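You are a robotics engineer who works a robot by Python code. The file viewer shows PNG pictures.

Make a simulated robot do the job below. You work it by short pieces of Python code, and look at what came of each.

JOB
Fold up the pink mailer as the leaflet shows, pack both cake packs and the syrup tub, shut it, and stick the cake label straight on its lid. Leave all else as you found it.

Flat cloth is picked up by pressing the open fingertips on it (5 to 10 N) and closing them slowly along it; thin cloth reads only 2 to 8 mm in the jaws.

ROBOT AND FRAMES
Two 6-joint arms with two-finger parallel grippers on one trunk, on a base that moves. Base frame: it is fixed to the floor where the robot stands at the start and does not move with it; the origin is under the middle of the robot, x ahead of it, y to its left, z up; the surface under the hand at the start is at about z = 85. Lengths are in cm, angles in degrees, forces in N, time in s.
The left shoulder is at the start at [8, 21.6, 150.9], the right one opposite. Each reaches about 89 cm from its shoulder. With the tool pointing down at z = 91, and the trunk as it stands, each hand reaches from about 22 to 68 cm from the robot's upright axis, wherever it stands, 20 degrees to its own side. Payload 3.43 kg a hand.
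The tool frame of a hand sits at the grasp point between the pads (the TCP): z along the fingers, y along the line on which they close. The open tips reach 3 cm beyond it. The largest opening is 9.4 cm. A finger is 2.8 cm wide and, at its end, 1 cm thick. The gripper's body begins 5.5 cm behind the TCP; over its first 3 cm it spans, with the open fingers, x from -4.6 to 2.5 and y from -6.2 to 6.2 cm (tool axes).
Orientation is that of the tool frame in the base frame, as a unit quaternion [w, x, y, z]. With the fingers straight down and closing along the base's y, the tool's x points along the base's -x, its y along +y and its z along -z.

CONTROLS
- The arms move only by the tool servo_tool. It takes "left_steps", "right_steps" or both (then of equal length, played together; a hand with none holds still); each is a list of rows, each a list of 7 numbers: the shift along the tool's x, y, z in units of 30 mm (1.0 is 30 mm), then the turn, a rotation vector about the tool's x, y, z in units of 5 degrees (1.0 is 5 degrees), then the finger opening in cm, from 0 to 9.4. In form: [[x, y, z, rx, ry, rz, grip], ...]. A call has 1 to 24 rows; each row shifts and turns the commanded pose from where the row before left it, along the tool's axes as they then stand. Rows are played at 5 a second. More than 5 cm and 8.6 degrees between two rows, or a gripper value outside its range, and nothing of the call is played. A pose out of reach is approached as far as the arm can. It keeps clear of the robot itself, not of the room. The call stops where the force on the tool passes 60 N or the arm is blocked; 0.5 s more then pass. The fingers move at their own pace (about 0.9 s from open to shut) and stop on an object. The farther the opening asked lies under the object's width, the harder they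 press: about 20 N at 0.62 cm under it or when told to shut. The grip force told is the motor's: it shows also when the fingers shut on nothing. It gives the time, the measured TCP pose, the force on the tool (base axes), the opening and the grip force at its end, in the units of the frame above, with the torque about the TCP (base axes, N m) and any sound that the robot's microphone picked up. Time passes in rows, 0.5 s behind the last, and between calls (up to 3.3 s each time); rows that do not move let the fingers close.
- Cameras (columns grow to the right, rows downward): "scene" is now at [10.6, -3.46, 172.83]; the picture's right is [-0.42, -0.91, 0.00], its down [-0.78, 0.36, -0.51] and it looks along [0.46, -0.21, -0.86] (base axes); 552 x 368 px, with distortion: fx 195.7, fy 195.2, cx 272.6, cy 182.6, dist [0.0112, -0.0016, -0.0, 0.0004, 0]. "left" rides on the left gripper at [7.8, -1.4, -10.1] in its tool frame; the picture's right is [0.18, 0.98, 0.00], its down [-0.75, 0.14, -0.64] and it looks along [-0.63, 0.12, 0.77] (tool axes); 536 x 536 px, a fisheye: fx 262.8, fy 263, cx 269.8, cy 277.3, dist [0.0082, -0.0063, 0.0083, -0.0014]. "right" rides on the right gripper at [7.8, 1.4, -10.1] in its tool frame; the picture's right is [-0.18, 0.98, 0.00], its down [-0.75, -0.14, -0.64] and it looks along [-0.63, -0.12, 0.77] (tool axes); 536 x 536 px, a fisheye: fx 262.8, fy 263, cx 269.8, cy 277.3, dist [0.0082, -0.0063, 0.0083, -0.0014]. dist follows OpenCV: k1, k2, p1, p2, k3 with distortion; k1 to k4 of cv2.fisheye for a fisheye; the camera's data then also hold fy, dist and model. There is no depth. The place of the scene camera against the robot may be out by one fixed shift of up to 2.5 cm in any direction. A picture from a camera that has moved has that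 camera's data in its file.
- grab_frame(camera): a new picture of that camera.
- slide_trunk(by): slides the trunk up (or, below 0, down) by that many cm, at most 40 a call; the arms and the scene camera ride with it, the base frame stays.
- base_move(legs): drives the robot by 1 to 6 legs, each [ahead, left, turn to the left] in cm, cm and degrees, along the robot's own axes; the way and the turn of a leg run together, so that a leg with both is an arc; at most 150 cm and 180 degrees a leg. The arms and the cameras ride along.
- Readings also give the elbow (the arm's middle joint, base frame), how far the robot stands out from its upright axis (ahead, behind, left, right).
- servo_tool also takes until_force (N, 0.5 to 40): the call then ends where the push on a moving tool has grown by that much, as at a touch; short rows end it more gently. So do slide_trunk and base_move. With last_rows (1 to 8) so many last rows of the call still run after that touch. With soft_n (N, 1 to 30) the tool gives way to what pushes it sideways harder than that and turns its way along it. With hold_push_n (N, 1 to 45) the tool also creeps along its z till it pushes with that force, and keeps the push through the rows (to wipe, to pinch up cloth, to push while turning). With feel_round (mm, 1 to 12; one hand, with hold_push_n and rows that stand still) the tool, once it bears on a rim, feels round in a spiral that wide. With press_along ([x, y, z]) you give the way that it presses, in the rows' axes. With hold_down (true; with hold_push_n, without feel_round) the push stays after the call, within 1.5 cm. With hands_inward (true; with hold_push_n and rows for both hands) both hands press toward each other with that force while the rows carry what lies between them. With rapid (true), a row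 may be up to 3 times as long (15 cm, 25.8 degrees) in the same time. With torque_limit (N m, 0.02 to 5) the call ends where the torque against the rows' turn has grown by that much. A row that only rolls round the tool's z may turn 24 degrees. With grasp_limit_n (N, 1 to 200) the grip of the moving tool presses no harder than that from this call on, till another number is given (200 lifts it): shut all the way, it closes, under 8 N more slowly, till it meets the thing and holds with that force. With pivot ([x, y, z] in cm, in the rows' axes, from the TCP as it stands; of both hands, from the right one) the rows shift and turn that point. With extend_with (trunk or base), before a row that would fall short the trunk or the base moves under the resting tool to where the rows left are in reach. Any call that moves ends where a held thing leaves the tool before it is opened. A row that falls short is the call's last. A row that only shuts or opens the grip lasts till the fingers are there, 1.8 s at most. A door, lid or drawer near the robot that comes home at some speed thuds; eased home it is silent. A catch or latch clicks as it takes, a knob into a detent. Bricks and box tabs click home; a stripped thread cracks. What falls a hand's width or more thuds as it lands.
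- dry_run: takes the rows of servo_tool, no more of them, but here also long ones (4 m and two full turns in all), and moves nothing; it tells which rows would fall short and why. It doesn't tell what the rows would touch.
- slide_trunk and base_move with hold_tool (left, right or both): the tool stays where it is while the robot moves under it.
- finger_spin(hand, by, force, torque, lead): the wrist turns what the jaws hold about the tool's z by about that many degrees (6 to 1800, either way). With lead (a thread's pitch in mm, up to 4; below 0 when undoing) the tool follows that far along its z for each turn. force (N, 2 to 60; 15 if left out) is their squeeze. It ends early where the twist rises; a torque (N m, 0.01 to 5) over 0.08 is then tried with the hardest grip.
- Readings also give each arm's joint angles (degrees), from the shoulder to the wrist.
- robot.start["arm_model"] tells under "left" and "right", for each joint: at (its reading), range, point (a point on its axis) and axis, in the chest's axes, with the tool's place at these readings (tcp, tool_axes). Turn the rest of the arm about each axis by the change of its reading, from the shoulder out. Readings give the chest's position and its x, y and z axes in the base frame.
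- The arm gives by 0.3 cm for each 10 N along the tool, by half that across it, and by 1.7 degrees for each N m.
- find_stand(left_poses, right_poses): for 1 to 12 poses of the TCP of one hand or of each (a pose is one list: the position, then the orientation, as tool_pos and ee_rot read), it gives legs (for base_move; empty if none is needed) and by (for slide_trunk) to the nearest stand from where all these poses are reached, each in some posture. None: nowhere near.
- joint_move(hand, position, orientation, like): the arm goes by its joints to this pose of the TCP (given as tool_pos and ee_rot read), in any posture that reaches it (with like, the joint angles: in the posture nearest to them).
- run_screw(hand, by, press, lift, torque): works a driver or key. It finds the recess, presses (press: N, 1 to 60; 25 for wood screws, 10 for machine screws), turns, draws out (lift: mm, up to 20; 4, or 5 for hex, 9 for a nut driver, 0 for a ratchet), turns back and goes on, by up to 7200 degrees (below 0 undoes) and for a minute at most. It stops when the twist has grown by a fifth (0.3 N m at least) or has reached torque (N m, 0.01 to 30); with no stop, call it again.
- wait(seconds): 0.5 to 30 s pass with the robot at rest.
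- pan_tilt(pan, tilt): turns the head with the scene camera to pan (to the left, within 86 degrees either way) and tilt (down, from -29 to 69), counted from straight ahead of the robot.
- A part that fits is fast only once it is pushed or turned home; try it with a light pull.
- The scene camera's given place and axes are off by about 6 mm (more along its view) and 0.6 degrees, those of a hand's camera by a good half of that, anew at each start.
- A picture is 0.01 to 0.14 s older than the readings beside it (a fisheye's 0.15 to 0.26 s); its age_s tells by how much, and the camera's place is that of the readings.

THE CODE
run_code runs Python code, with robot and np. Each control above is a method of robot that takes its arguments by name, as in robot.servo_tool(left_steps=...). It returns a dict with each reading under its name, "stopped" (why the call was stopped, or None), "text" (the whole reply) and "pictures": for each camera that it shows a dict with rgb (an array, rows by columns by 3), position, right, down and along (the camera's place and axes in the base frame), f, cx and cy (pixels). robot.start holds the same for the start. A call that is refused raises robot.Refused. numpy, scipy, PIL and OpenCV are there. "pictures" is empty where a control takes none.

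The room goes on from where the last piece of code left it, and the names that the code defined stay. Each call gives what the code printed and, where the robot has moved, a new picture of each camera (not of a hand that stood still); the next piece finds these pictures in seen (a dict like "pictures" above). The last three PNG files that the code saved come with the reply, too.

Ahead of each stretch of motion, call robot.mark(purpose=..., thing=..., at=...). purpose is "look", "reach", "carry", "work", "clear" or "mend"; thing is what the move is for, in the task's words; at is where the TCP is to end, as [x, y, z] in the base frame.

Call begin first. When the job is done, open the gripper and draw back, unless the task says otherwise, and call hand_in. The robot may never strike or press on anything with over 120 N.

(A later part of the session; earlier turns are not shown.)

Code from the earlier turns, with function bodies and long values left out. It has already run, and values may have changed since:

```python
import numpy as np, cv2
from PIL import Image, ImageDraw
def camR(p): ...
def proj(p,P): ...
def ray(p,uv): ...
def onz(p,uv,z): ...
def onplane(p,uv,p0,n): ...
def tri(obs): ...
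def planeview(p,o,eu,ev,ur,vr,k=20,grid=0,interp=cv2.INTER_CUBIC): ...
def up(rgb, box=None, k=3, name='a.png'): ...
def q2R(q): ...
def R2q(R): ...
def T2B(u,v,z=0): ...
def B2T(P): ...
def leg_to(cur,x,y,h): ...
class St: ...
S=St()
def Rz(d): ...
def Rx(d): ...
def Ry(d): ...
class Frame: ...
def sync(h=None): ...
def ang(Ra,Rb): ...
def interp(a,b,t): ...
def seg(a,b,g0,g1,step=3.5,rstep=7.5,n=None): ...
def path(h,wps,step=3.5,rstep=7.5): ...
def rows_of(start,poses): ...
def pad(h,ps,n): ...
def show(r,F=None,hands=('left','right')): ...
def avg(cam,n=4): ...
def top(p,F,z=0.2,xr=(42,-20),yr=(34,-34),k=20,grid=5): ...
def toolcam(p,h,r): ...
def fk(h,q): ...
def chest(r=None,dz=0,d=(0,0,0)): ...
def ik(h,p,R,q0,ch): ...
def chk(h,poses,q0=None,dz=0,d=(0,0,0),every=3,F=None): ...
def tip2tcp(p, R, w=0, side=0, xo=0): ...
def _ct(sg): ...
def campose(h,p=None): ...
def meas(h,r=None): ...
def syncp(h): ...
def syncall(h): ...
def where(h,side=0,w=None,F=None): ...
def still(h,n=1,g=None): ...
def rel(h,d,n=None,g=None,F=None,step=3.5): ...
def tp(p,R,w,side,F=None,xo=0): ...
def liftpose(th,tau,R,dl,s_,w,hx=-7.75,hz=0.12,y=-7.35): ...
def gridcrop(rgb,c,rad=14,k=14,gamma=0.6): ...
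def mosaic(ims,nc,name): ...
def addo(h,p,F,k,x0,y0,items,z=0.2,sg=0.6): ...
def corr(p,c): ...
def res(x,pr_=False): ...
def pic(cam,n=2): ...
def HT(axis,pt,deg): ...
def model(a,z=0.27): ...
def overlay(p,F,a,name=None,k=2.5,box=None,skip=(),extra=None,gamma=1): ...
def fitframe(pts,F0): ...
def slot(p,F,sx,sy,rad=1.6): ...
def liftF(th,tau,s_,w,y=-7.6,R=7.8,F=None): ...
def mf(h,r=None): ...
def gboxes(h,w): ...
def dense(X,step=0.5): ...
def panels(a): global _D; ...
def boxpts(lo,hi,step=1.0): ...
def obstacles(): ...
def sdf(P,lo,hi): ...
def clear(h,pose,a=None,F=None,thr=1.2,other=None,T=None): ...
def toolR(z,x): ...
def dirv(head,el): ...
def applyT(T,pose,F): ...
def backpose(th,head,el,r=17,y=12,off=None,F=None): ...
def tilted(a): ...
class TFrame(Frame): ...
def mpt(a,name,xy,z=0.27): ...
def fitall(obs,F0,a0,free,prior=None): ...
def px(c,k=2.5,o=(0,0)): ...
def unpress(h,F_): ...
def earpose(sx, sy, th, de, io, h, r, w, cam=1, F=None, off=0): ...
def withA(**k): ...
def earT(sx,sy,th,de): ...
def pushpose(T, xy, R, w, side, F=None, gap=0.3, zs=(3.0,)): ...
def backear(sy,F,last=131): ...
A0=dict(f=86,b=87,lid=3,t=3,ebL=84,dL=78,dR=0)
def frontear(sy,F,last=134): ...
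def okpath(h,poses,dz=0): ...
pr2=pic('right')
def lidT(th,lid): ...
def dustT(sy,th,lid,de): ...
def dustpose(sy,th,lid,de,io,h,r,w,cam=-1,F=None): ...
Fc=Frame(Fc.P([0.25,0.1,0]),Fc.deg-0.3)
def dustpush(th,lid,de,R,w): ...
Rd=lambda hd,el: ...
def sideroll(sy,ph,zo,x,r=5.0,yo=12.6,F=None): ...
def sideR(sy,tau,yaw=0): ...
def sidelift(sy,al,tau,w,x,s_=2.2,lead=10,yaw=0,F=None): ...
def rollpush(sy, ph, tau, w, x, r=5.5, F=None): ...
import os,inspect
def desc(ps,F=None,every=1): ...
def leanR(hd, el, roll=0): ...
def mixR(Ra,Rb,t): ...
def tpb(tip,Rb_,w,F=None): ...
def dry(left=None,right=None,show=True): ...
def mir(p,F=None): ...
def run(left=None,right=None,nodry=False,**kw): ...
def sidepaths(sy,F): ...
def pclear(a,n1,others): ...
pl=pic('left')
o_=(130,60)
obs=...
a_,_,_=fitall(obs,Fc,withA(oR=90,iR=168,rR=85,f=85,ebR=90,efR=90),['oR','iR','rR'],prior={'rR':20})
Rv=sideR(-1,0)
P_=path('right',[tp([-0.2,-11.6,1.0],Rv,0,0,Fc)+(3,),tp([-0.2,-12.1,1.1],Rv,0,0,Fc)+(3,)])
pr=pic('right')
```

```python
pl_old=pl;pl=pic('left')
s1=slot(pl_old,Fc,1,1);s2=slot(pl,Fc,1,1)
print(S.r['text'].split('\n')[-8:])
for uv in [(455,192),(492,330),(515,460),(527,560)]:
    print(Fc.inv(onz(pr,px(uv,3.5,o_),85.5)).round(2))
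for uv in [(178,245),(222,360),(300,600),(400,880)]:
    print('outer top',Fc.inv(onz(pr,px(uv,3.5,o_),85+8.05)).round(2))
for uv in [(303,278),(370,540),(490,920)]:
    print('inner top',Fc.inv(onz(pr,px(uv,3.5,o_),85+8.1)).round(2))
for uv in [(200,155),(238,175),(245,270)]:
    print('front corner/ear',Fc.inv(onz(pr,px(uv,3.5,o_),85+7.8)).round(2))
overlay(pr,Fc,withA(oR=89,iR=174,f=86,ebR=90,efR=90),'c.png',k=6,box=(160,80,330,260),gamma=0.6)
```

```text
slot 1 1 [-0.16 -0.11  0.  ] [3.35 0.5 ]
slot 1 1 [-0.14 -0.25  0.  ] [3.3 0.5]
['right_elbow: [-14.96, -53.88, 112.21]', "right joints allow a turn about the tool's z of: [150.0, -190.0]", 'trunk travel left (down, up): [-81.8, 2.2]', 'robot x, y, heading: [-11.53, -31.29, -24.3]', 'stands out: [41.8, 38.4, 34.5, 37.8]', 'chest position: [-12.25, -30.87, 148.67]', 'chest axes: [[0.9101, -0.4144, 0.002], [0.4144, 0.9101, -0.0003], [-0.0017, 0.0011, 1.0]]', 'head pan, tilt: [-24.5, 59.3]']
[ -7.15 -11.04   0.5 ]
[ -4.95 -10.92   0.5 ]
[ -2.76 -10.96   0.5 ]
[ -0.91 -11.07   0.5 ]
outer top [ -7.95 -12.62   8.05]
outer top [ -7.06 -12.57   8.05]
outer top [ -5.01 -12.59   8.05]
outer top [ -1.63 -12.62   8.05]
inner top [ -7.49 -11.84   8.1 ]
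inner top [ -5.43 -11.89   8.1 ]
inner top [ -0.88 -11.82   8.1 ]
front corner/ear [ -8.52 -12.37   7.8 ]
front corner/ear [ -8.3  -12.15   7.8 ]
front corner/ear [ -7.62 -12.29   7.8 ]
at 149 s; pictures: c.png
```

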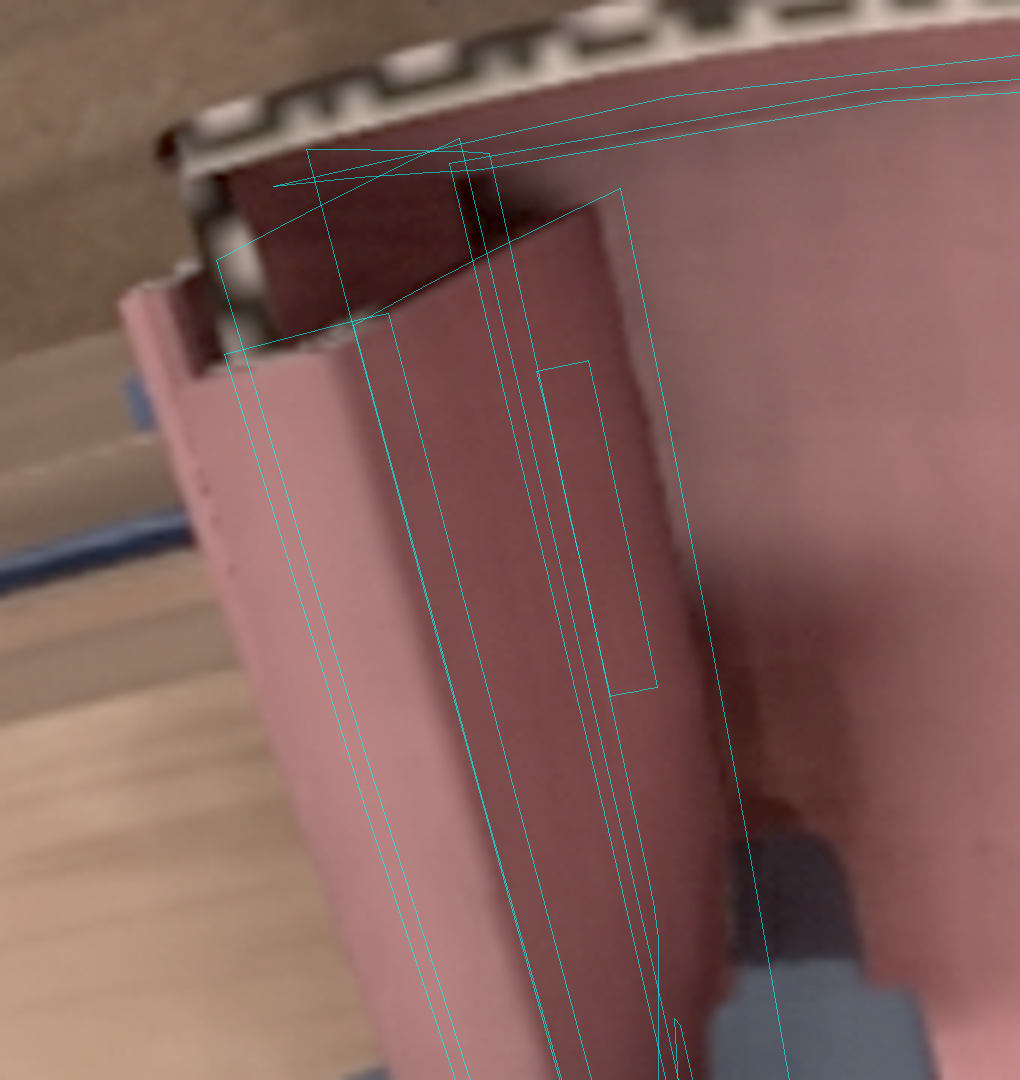

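```python
unpress('left',21)
r=run(left=still('left',4),hold_push_n=38,hold_down=True,nodry=True)
P_=path('right',[tp([-0.1,-12.45,1.35],sideR(-1,-0.7),0,0,Fc)+(3,),tp([-0.1,-12.75,1.55],sideR(-1,-1.5),0,0,Fc)+(3,)])
r=run(right=P_+[P_[-1]]*3)
print(where('right'),mf('right'),mf('left'))
pr=pic('right');pl=pic('left');s2=slot(pl,Fc,1,1);up(pr['rgb'],box=(130,60,430,360),k=3.5,name='c.png')
```

```text
t 150.2 stopped: None
  left pos [-0.1   3.76  3.52] z [ 0.   -0.2  -0.98] y [ 1.  0. -0.] F [-3.1  8.2 36.9] M [0.54 0.09 0.06] w 4.92 gf 0.0 err [-0.18  0.4   0.89] 0.7 q [-26.1, -5.0, 0.0, 94.8, 10.1, -84.8, -63.1]
  > left joints allow a turn about the tool's z of: [100.0, -230.0]
t 152.1 stopped: None
  right pos [ 1.000e-02 -1.211e+01  4.280e+00] z [ 0.01 -0.02 -1.  ] y [-0.    1.   -0.02] F [ 1.4  4.8 -2.8] M [ 0.47 -0.13  0.12] w 1.34 gf 17.5 err [ 0.11  0.57 -0.27] 0.6 q [-17.7, -7.7, 0.0, 99.8, -1.0, -92.2, 16.5]
  > right joints allow a turn about the tool's z of: [150.0, -190.0]
[ -0.07 -12.27   1.32] [ 0.59  5.18 -2.98] [-4.38  5.94 36.46]
slot 1 1 [-0.16 -0.19  0.  ] [3.35 0.5 ]
at 152 s; pictures: scene, right, c.png
```

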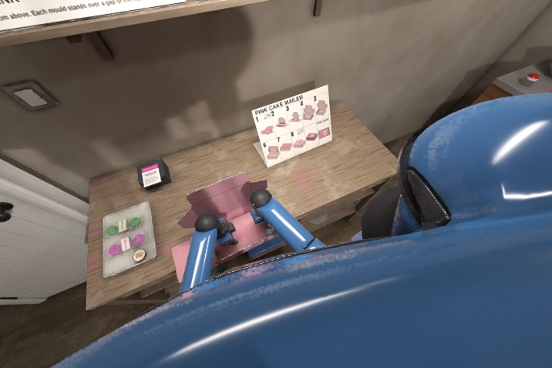

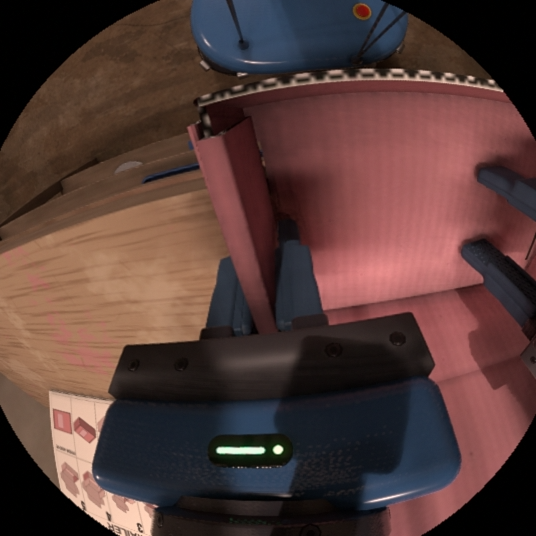

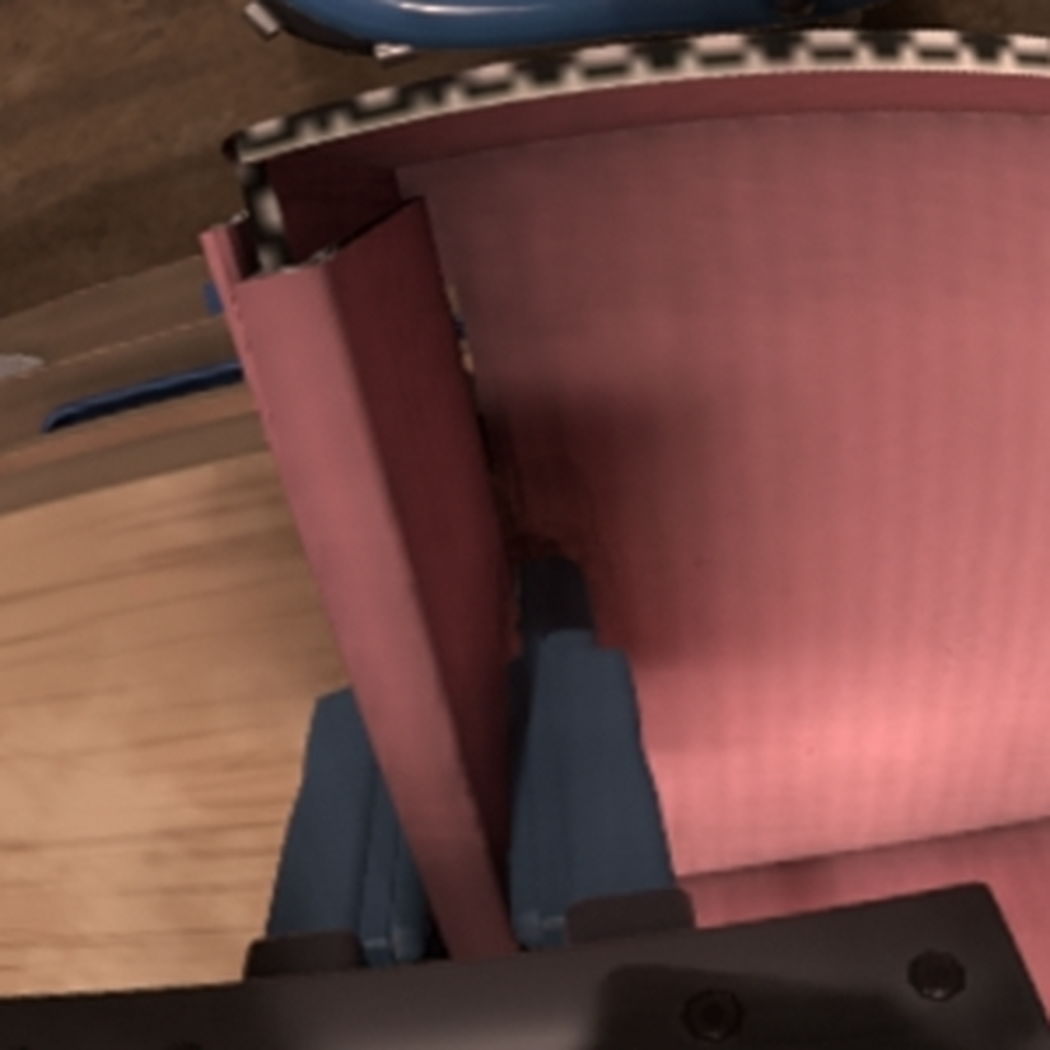

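```python
for r_ in S.log[-5:]:
    print([l for l in r_['text'].split('\n') if 'sound' in l.lower() or 'click' in l.lower() or 'hear' in l.lower() or 'micro' in l.lower()], [k for k in r_ if not k.startswith(('left','right'))])
print(S.log[-1]['text'])
pr=pic('right',4)
g=(255*(pr['rgb']/255.)**0.55).astype(np.uint8);up(g,box=(220,100,320,240),k=8,name='c.png')
for uv in [(424,200),(450,300),(478,410)]:
    print(Fc.inv(onz(pr,px(uv,3.5,o_),85.5)).round(2))
```

```text
[] ['stopped', 'text', 'time', 'trunk travel left (down, up)', 'robot x, y, heading', 'stands out', 'chest position', 'chest axes', 'head pan, tilt', 'pictures']
[] ['stopped', 'text', 'time', 'trunk travel left (down, up)', 'robot x, y, heading', 'stands out', 'chest position', 'chest axes', 'head pan, tilt', 'pictures']
[] ['stopped', 'text', 'time', 'trunk travel left (down, up)', 'robot x, y, heading', 'stands out', 'chest position', 'chest axes', 'head pan, tilt', 'pictures']
[] ['stopped', 'text', 'time', 'trunk travel left (down, up)', 'robot x, y, heading', 'stands out', 'chest position', 'chest axes', 'head pan, tilt', 'pictures']
[] ['stopped', 'text', 'time', 'trunk travel left (down, up)', 'robot x, y, heading', 'stands out', 'chest position', 'chest axes', 'head pan, tilt', 'pictures']
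time: 152.1
left_tool_pos: [22.93, -43.2, 88.41]
left_ee_rot: [0.054, 0.831, 0.547, -0.083]
left_ft_force: [-1.5, 6.4, 36.9]
left_mean force: [-1.68, 7.19, 36.46]
left_still pressing with: 38
left_moment: [0.46, -0.11, 0.05]
left_width: 4.92
left_gripper_force: 0.0
left_joint angles: [-26.2, -5.1, 0.0, 94.9, 10.2, -84.7, -63.0]
left_elbow: [4.52, -15.16, 112.5]
right_tool_pos: [16.68, -57.7, 89.28]
right_ee_rot: [0.001, 0.201, 0.98, -0.009]
right_ft_force: [3.2, 3.8, -2.8]
right_mean force: [2.59, 4.52, -2.98]
right_moment: [0.38, -0.3, 0.12]
right_width: 1.34
right_gripper_force: 17.5
right_joint angles: [-17.7, -7.7, 0.0, 99.8, -1.0, -92.2, 16.5]
right_elbow: [-15.04, -53.74, 112.6]
right joints allow a turn about the tool's z of: [150.0, -190.0]
trunk travel left (down, up): [-81.8, 2.2]
robot x, y, heading: [-11.52, -31.28, -24.3]
stands out: [41.8, 38.4, 34.5, 37.8]
chest position: [-12.16, -30.78, 148.65]
chest axes: [[0.9102, -0.4142, 0.0022], [0.4142, 0.9102, -0.001], [-0.0016, 0.0019, 1.0]]
head pan, tilt: [-24.5, 59.3]
[ -7.28 -11.81   0.5 ]
[ -5.69 -11.76   0.5 ]
[ -3.85 -11.69   0.5 ]
at 152 s; pictures: c.png
```

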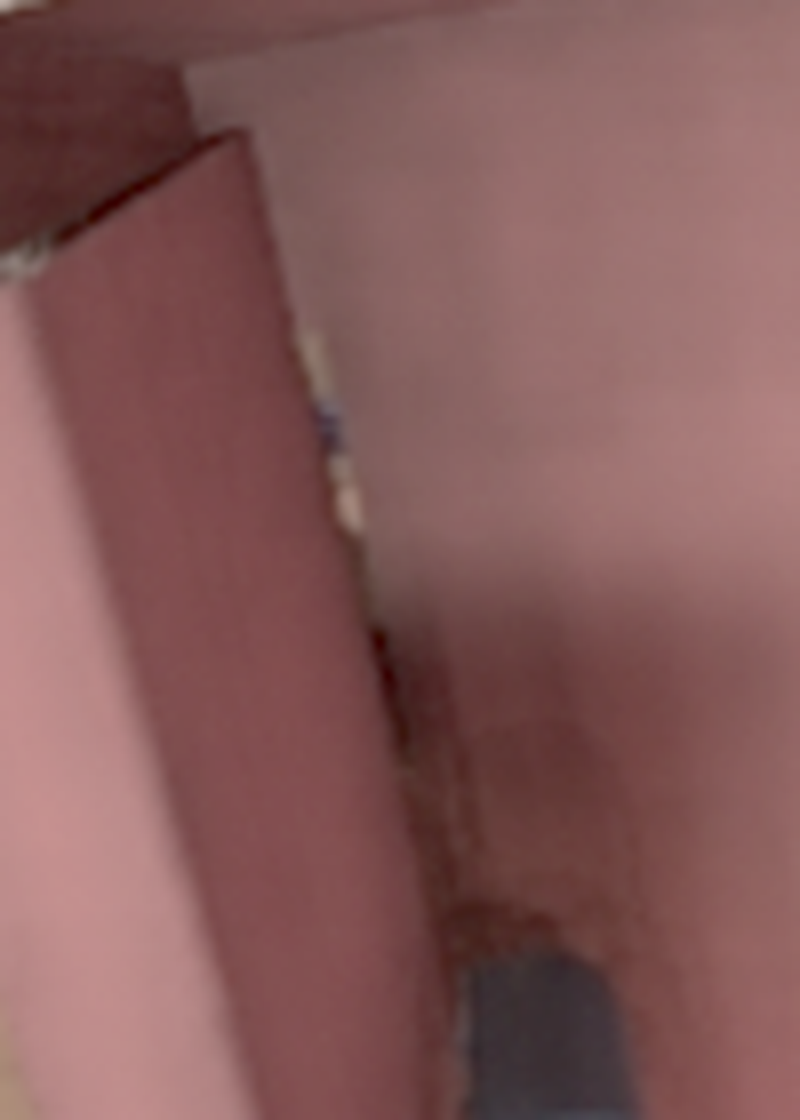

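```python
P_=path('right',[tp([-0.1,-12.6,1.1],sideR(-1,-1),0,0,Fc)+(2,),tp([-0.1,-12.5,0.7],sideR(-1,-0.5),0,0,Fc)+(2,)])
r=run(right=P_+[P_[-1]]*2)
print(where('right'),mf('right'),mf('left'))
pr=pic('right',4)
g=(255*(pr['rgb']/255.)**0.55).astype(np.uint8);up(g,box=(170,80,320,240),k=7,name='c.png')
```

```text
t 153.5 stopped: None
  right pos [ 1.000e-02 -1.208e+01  4.240e+00] z [ 0.   -0.01 -1.  ] y [ 0.    1.   -0.01] F [ 0.9 -2.6 13.4] M [0.32 0.1  0.07] w 1.33 gf 17.3 err [0.11 0.39 0.54] 0.3 q [-17.6, -7.6, 0.0, 99.5, -0.7, -92.0, 16.4]
  > right joints allow a turn about the tool's z of: [150.0, -190.0]
[  0.03 -12.28   1.28] [ 0.26 -3.   14.25] [-0.49  8.05 35.76]
at 154 s; pictures: scene, c.png
```

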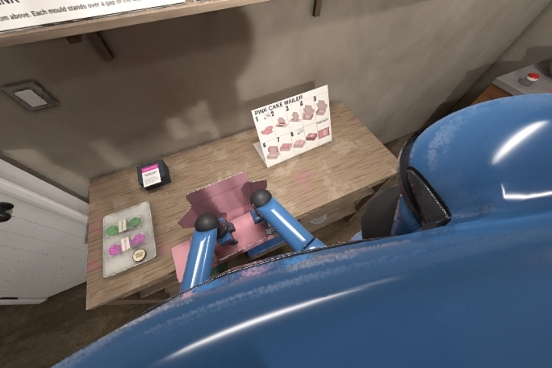

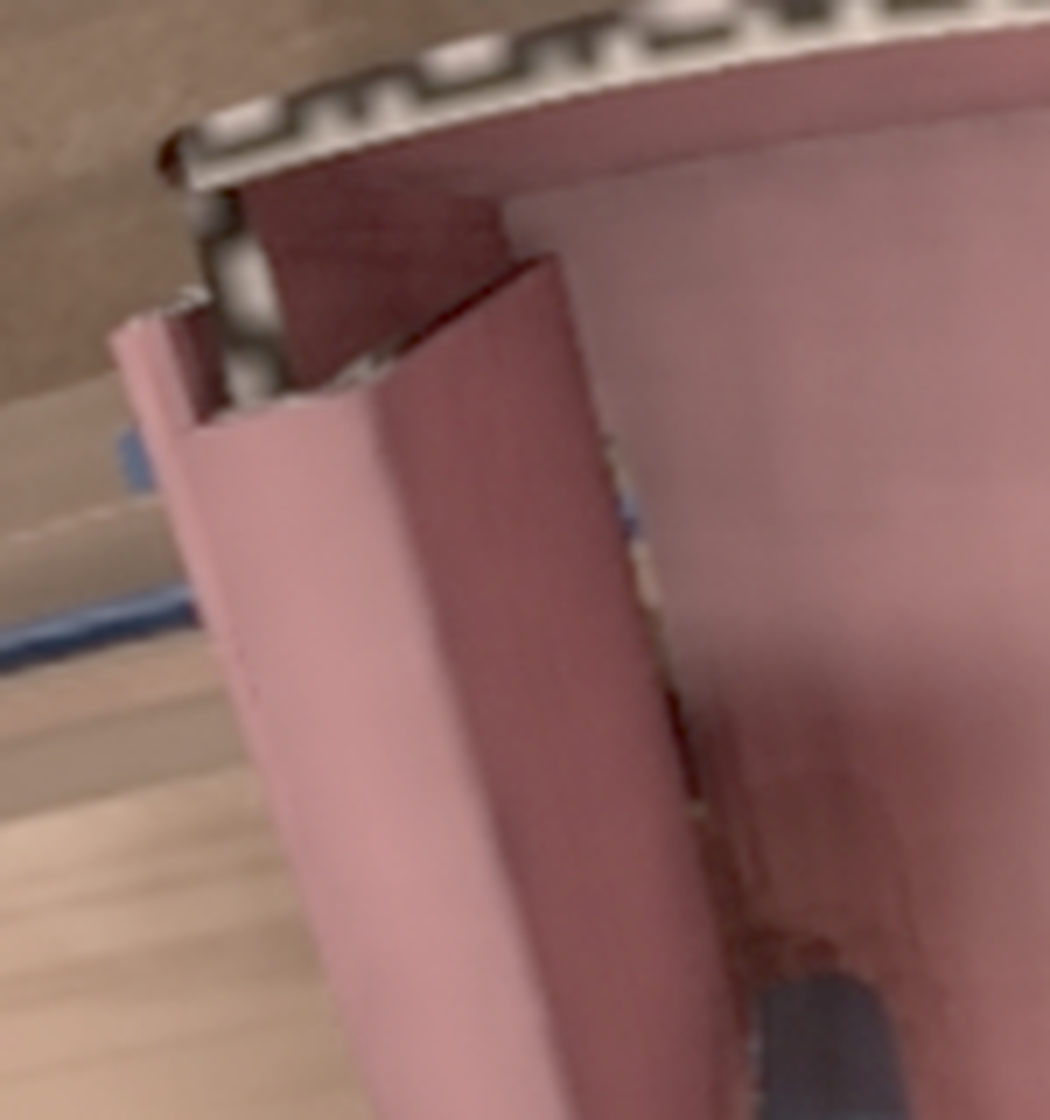

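```python
P_=path('right',[tp([0,-12.25,1.3],sideR(-1,0),1.7,0,Fc)+(2,),tp([0,-12.0,1.6],sideR(-1,0),3.2,0,Fc)+(3,)])
robot.mark(purpose='clear',thing='pink mailer (right double wall)',at=[float(x) for x in P_[-1][0]])
r=run(right=P_+[P_[-1]]*2)
print(where('right'),mf('right'),mf('left'))
pr=pic('right',4)
g=(255*(pr['rgb']/255.)**0.55).astype(np.uint8);up(g,box=(170,80,330,260),k=6,name='c.png')
```

```text
t 155.0 stopped: None
  right pos [  0.08 -11.6    4.73] z [ 0.01 -0.01 -1.  ] y [ 0.    1.   -0.01] F [-0.7  0.4  0.7] M [-0.    0.01  0.01] w 3.24 gf 0.1 err [0.08 0.4  0.13] 0.8 q [-18.4, -7.6, 0.0, 100.2, -0.5, -92.4, 17.5]
  > right joints allow a turn about the tool's z of: [150.0, -190.0]
[  0.06 -11.75   1.55] [ 0.32  0.07 -0.54] [-1.95  6.59 35.67]
at 155 s; pictures: scene, right, c.png
```

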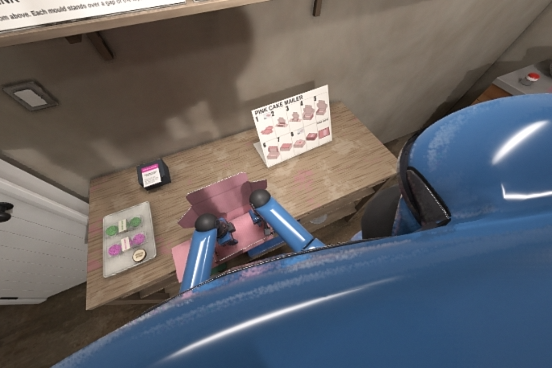

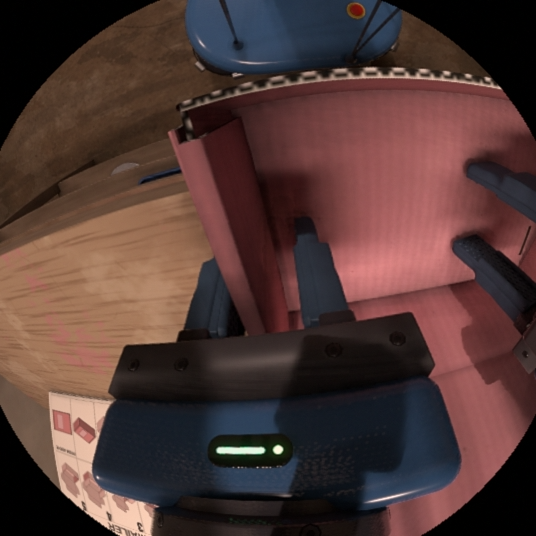

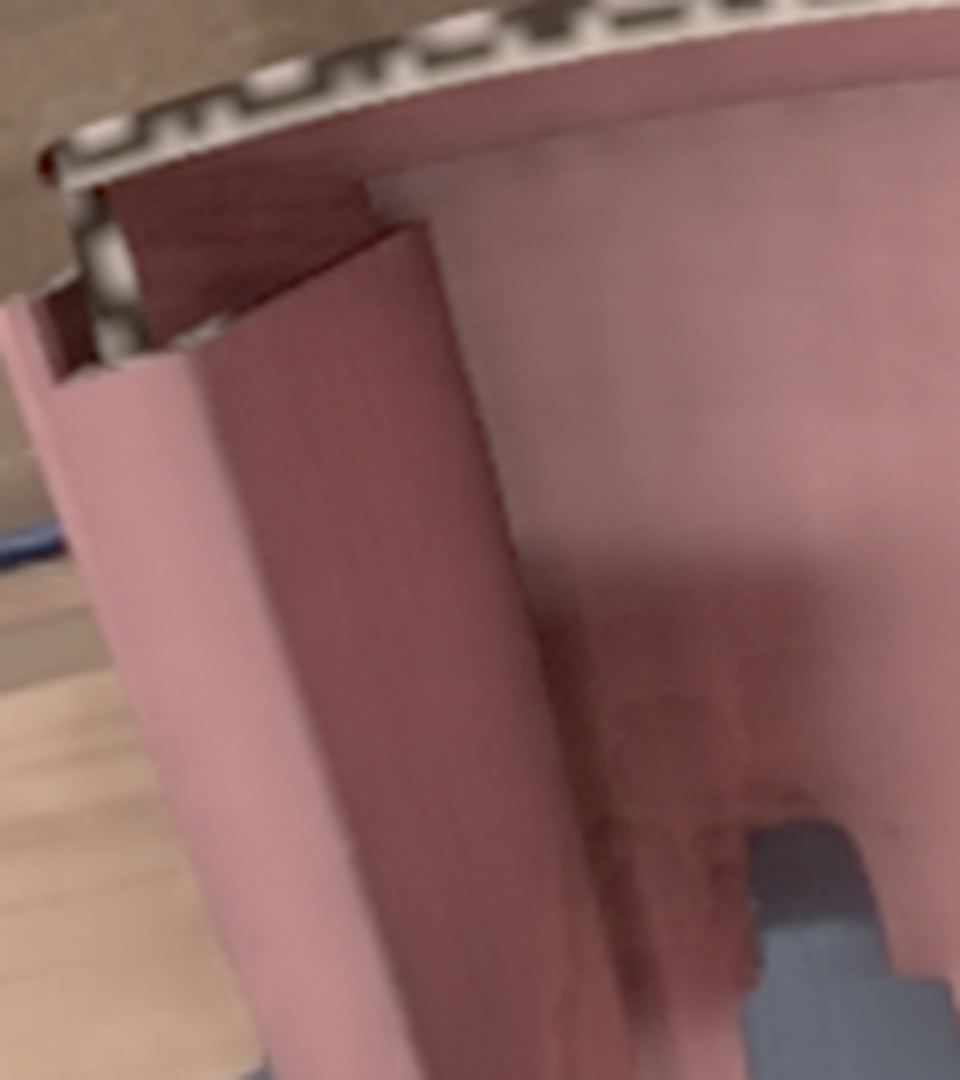

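```python
o2=(170,80)
for uv in [(428,224),(480,420),(535,615),(600,880)]:
    print('foot',Fc.inv(onz(pr,px(uv,6,o2),85.45)).round(2))
for uv in [(2,335),(60,520),(230,990)]:
    print('outer top',Fc.inv(onz(pr,px(uv,6,o2),85+8.05)).round(2))
for uv in [(187,358),(280,640),(415,1040)]:
    print('inner top',Fc.inv(onz(pr,px(uv,6,o2),85+8.1)).round(2))
for uv in [(365,182)]: print('ear foot',Fc.inv(onz(pr,px(uv,6,o2),85.45)).round(2))
for uv in [(62,190),(400,100),(900,10)]: print('front top inner edge',Fc.inv(onz(pr,px(uv,6,o2),85+7.9)).round(2))
for uv in [(380,180),(600,125),(940,75)]: print('front foot',Fc.inv(onz(pr,px(uv,6,o2),85.3)).round(2))
ps=pic('scene');pl=pic('left');s2=slot(pl,Fc,1,1)
overlay(ps,Fc,withA(oR=88,iR=178,f=85,b=86,ebR=90,efR=90),'a.png',k=7,box=(150,135,310,290))
```

```text
foot [ -7.23 -11.76   0.45]
foot [ -5.36 -11.72   0.45]
foot [ -3.38 -11.64   0.45]
foot [ -0.4  -11.6    0.45]
outer top [ -7.89 -12.69   8.05]
outer top [ -7.01 -12.71   8.05]
outer top [ -4.42 -12.73   8.05]
inner top [ -7.56 -11.92   8.1 ]
inner top [ -6.21 -11.89   8.1 ]
inner top [ -3.96 -11.86   8.1 ]
ear foot [ -7.73 -12.2    0.45]
front top inner edge [ -8.41 -12.29   7.9 ]
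front top inner edge [ -8.39 -10.83   7.9 ]
front top inner edge [-8.41 -8.82  7.9 ]
front foot [ -7.71 -12.09   0.3 ]
front foot [ -7.78 -10.16   0.3 ]
front foot [-7.81 -7.23  0.3 ]
slot 1 1 [-0.11 -0.23  0.  ] [3.35 0.5 ]
at 155 s; pictures: a.png
```

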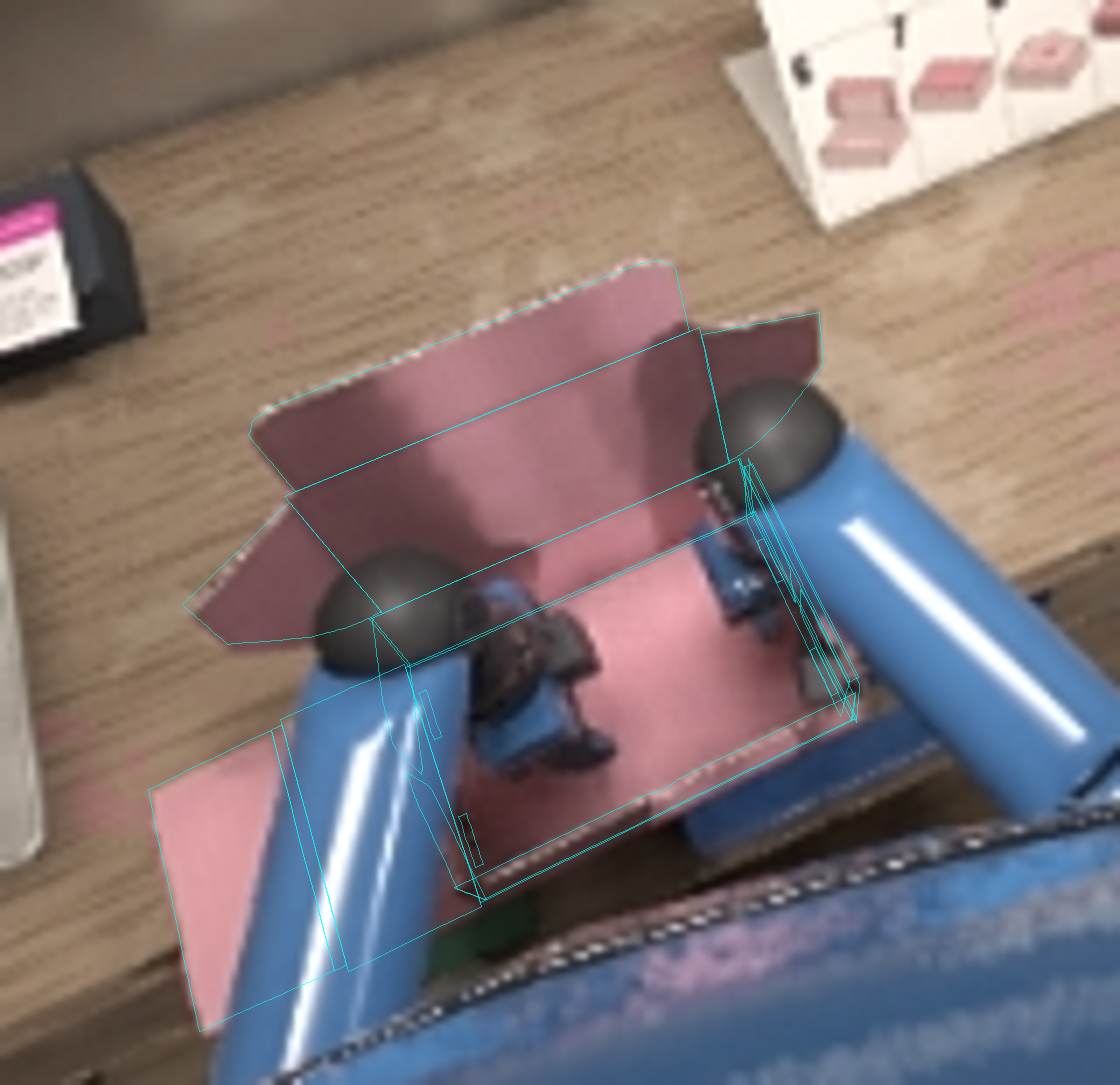

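```python
g=robot.grab_frame(camera='scene');print(g['text']);print(list(g))
print([f for f in os.listdir('.') if f.endswith(('png','npy','pkl'))])
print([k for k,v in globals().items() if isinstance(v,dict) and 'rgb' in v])
print([ (i,l) for i,r_ in enumerate(S.log) for l in r_['text'].split('\n') if l.strip() and not l.startswith(('time','left_','right_','trunk travel','robot x','stands out','chest','head pan','left joints','right joints'))])
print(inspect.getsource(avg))
```

```text
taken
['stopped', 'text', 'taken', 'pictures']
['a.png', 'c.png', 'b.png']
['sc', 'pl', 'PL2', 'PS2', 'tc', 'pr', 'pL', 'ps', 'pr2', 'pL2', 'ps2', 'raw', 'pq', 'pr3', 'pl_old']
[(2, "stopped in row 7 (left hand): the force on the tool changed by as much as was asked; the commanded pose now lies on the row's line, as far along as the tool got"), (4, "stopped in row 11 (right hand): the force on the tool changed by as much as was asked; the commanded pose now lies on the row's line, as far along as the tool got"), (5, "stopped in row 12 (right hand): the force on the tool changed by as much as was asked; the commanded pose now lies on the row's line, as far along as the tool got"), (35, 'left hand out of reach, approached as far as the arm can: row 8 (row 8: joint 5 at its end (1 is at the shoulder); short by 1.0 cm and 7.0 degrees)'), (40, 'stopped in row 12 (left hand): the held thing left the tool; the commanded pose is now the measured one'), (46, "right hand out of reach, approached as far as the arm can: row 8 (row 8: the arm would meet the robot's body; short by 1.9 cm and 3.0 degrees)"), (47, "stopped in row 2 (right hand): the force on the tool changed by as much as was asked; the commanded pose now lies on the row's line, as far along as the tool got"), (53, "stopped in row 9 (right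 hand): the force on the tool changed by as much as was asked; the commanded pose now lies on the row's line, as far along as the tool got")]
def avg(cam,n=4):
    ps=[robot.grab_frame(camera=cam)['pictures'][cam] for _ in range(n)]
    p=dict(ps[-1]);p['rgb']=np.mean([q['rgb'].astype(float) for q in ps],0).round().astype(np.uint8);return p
at 155 s; pictures: none, as the robot has not moved
```

```python
for nm in ('P0','P1'):
    v=globals()[nm];print(nm,type(v),list(v) if isinstance(v,dict) else None)
cands={}
for nm in ('P0','P1'):
    v=globals()[nm]
    if isinstance(v,dict):
        for k,p in v.items():
            if isinstance(p,dict) and 'rgb' in p: cands[nm+k]=p
for k in ['sc','PL2','PS2','tc','pL','pr2','pL2','ps2','raw','pq','pr3']: cands[k]=globals()[k]
ims=[Image.fromarray(p['rgb']).resize((300,300)) for p in cands.values()]
M=Image.new('RGB',(1500,300*((len(ims)+4)//5)))
for i,(k,im) in enumerate(zip(cands,ims)):
    ImageDraw.Draw(im).text((5,5),k,fill=(255,255,0));M.paste(im,(300*(i%5),300*(i//5)))
M.save('a.png')
```

```text
P0 <class 'dict'> ['scene', 'right', 'left']
P1 <class 'dict'> ['scene', 'right', 'left']
at 155 s; pictures: a.png
```

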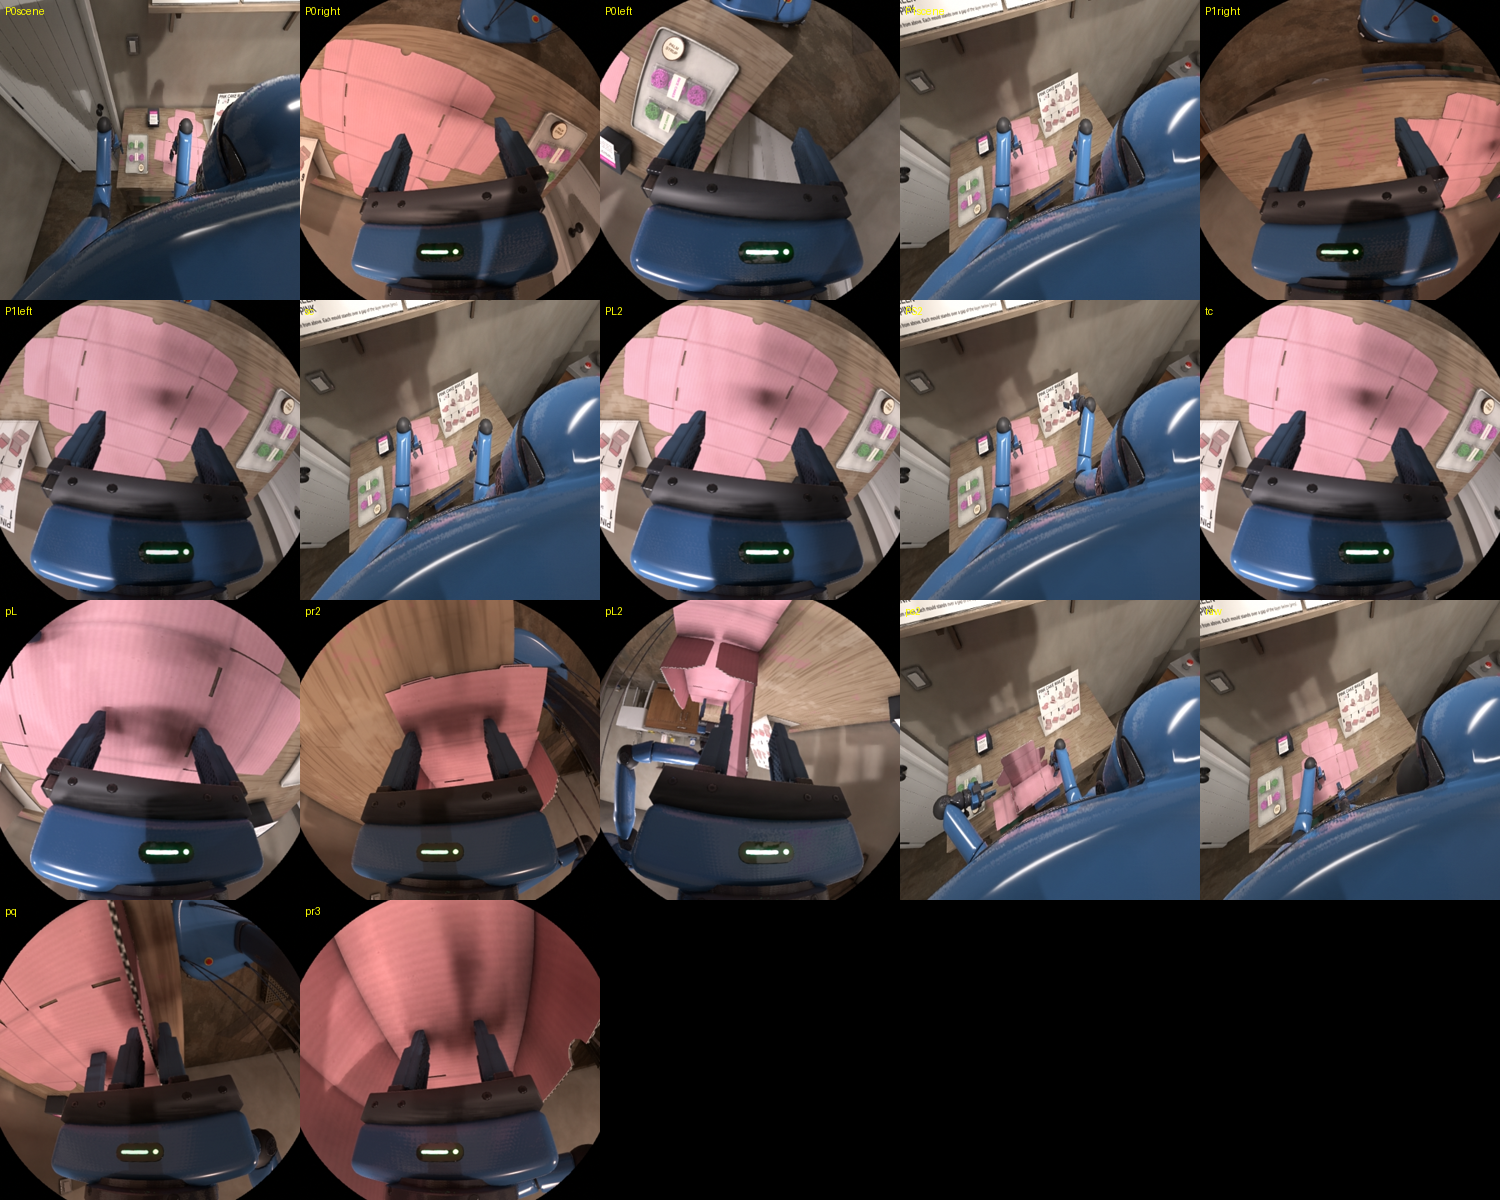

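```python
up(pr2['rgb'],box=(140,90,460,200),k=4.5,name='a.png')
ps=pic('scene',8);up(ps['rgb'],box=(245,78,340,172),k=11,name='b.png')
```

```text
at 155 s; pictures: a.png, b.png
```

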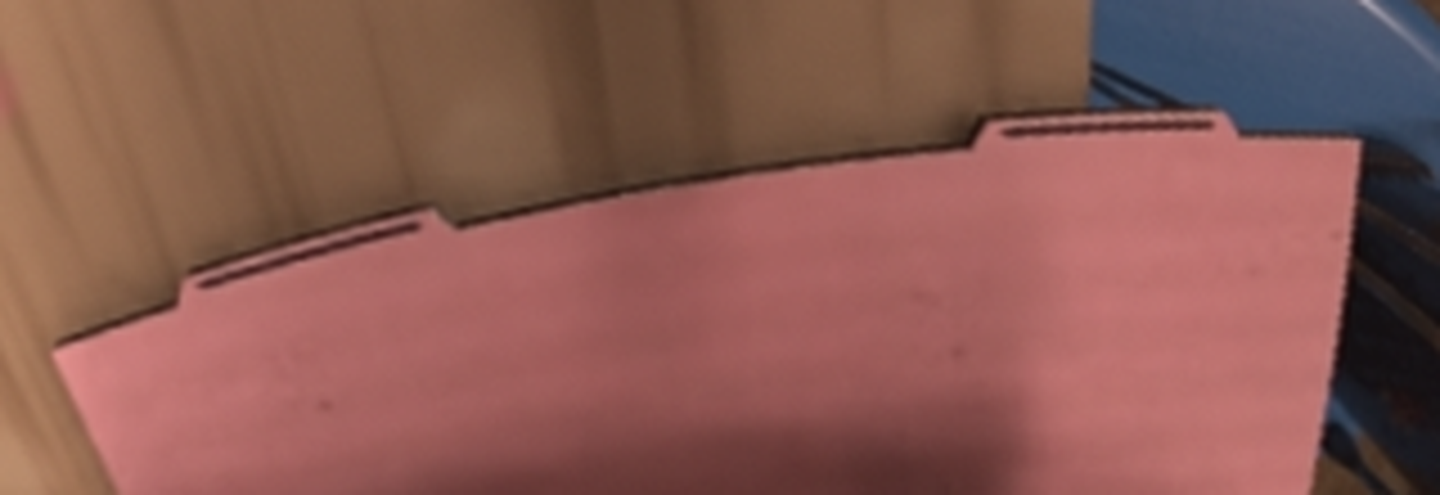

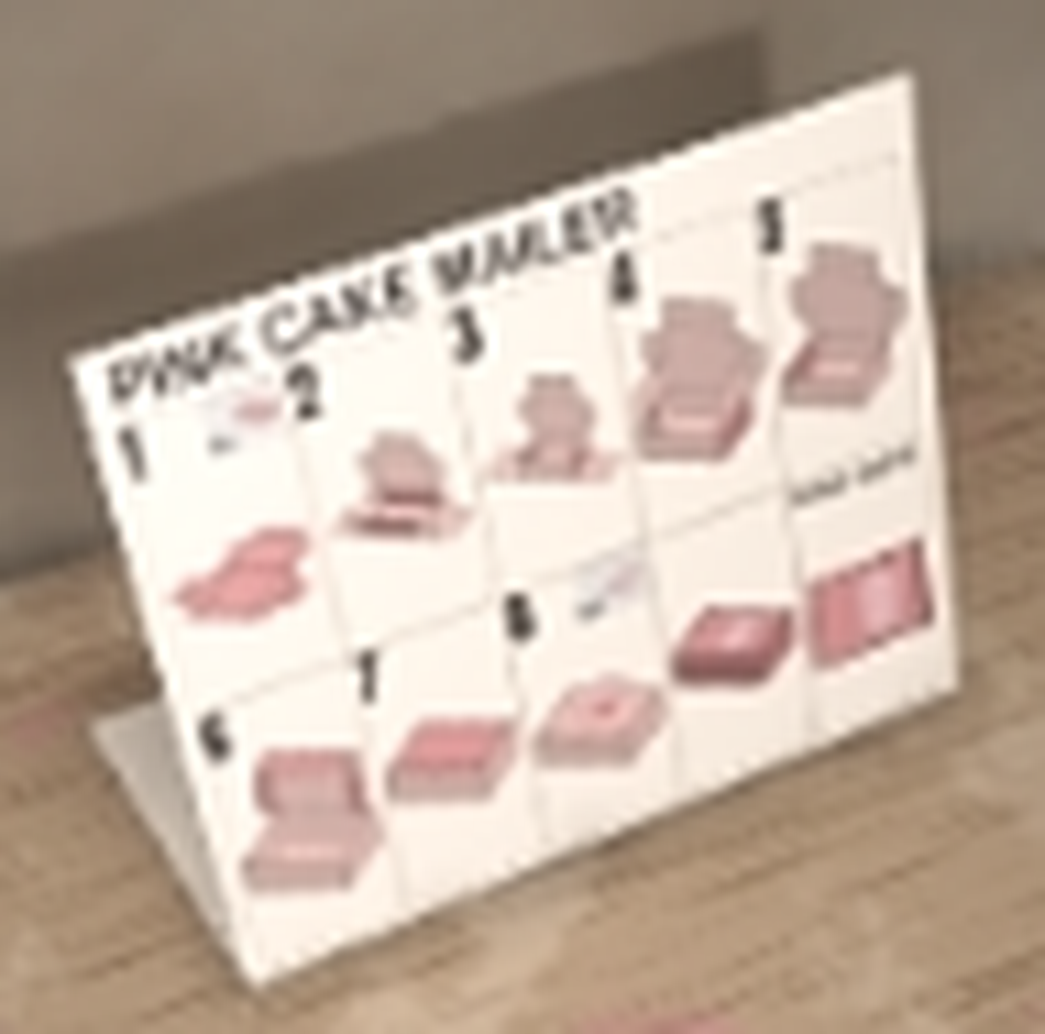

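```python
syncp('right')
Fc=Frame(Fc.P([-0.05,-0.22,0]),Fc.deg);S.F=Fc
A0.update(oR=89,iR=179,f=85.5,b=86,ebR=90,efR=90)
Rv=sideR(-1,0)
P_=path('right',[tp([0.2,-11.7,9.3],Rv,3.2,0,Fc),tp([0.4,-9.85,9.2],Rv,3.2,0,Fc)+(1,)])
robot.mark(purpose='work',thing='pink mailer (seat right tabs)',at=[float(x) for x in tp([0.4,-9.85,8.1],Rv,3.2,0,Fc)[0]])
r=run(right=P_,quiet=True)
r=run(right=rel('right',[0,0,-2.2],n=6),until_force=20)
print(where('right',-1),mf('right'))
pr=pic('right',4)
g=(255*(pr['rgb']/255.)**0.55).astype(np.uint8);up(g,box=(170,110,330,290),k=6,name='c.png')
```

```text
t 158.9 stopped: stopped in row 6 (right hand): the force on the tool changed by as much as was asked; the commanded pose now lies on the row's line, as far along as the tool got
  right pos [ 0.59 -9.65 11.07] z [ 0.01 -0.01 -1.  ] y [ 0.01  1.   -0.01] F [1.1 1.2 2.6] M [-0.09 -0.01  0.03] w 3.19 gf 0.1 err [0.19 0.2  1.07] 1.0 q [-21.2, -5.6, 0.0, 109.8, -0.7, -104.1, 20.1]
  > right joints allow a turn about the tool's z of: [150.0, -190.0]
  > heard: click, click
  > stopped in row 6 (right hand): the force on the tool changed by as much as was asked; the commanded pose now lies on the row's line, as far along as the tool got
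[  0.61 -11.38   8.09] [1.1  1.24 2.6 ]
at 159 s; pictures: scene, right, c.png
```

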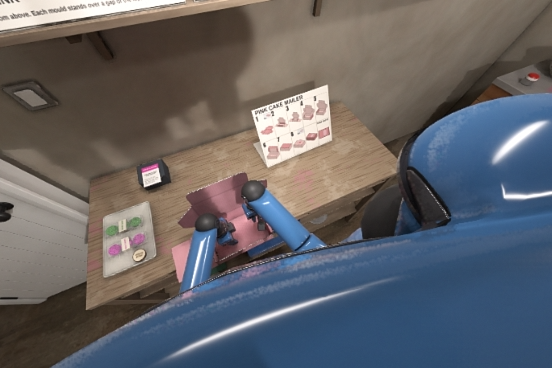

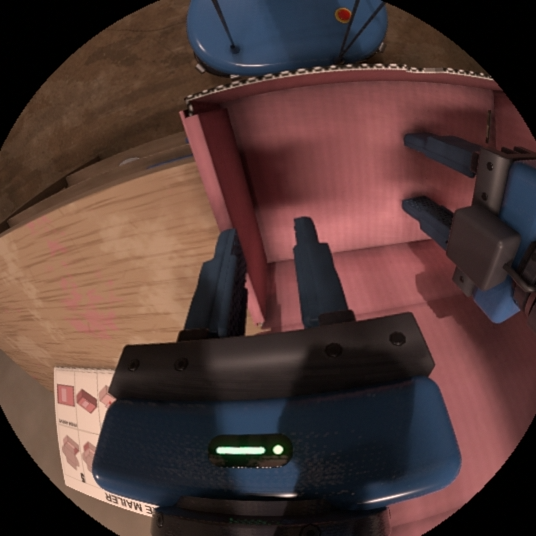

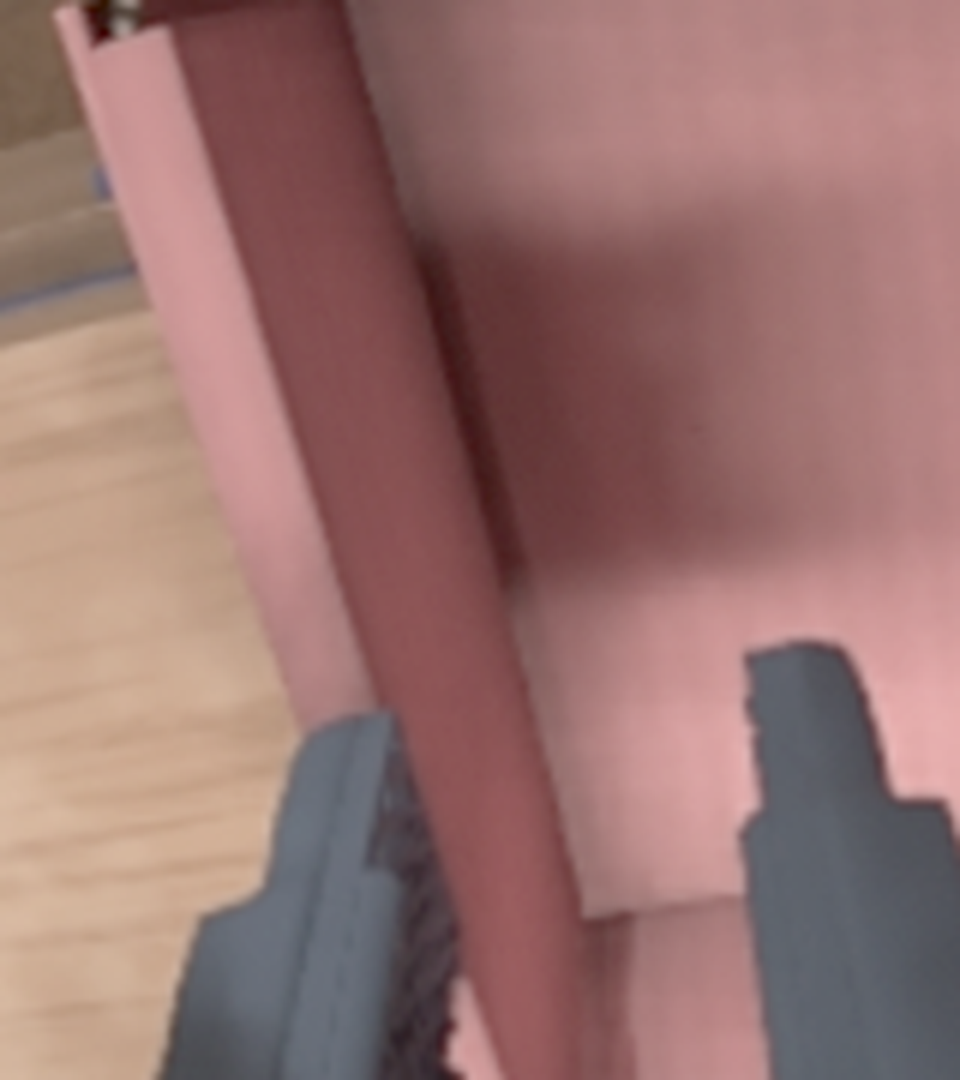

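```python
ps=pic('scene',4);pl=pic('left',3)
a_=withA(f=88,b=88,oR=90,iR=180)
overlay(ps,Fc,a_,'a.png',k=7,box=(150,135,310,290));overlay(pr,Fc,a_,'c.png',k=2);overlay(pl,Fc,a_,'b.png',k=2)
```

```text
at 159 s; pictures: a.png, c.png, b.png
```

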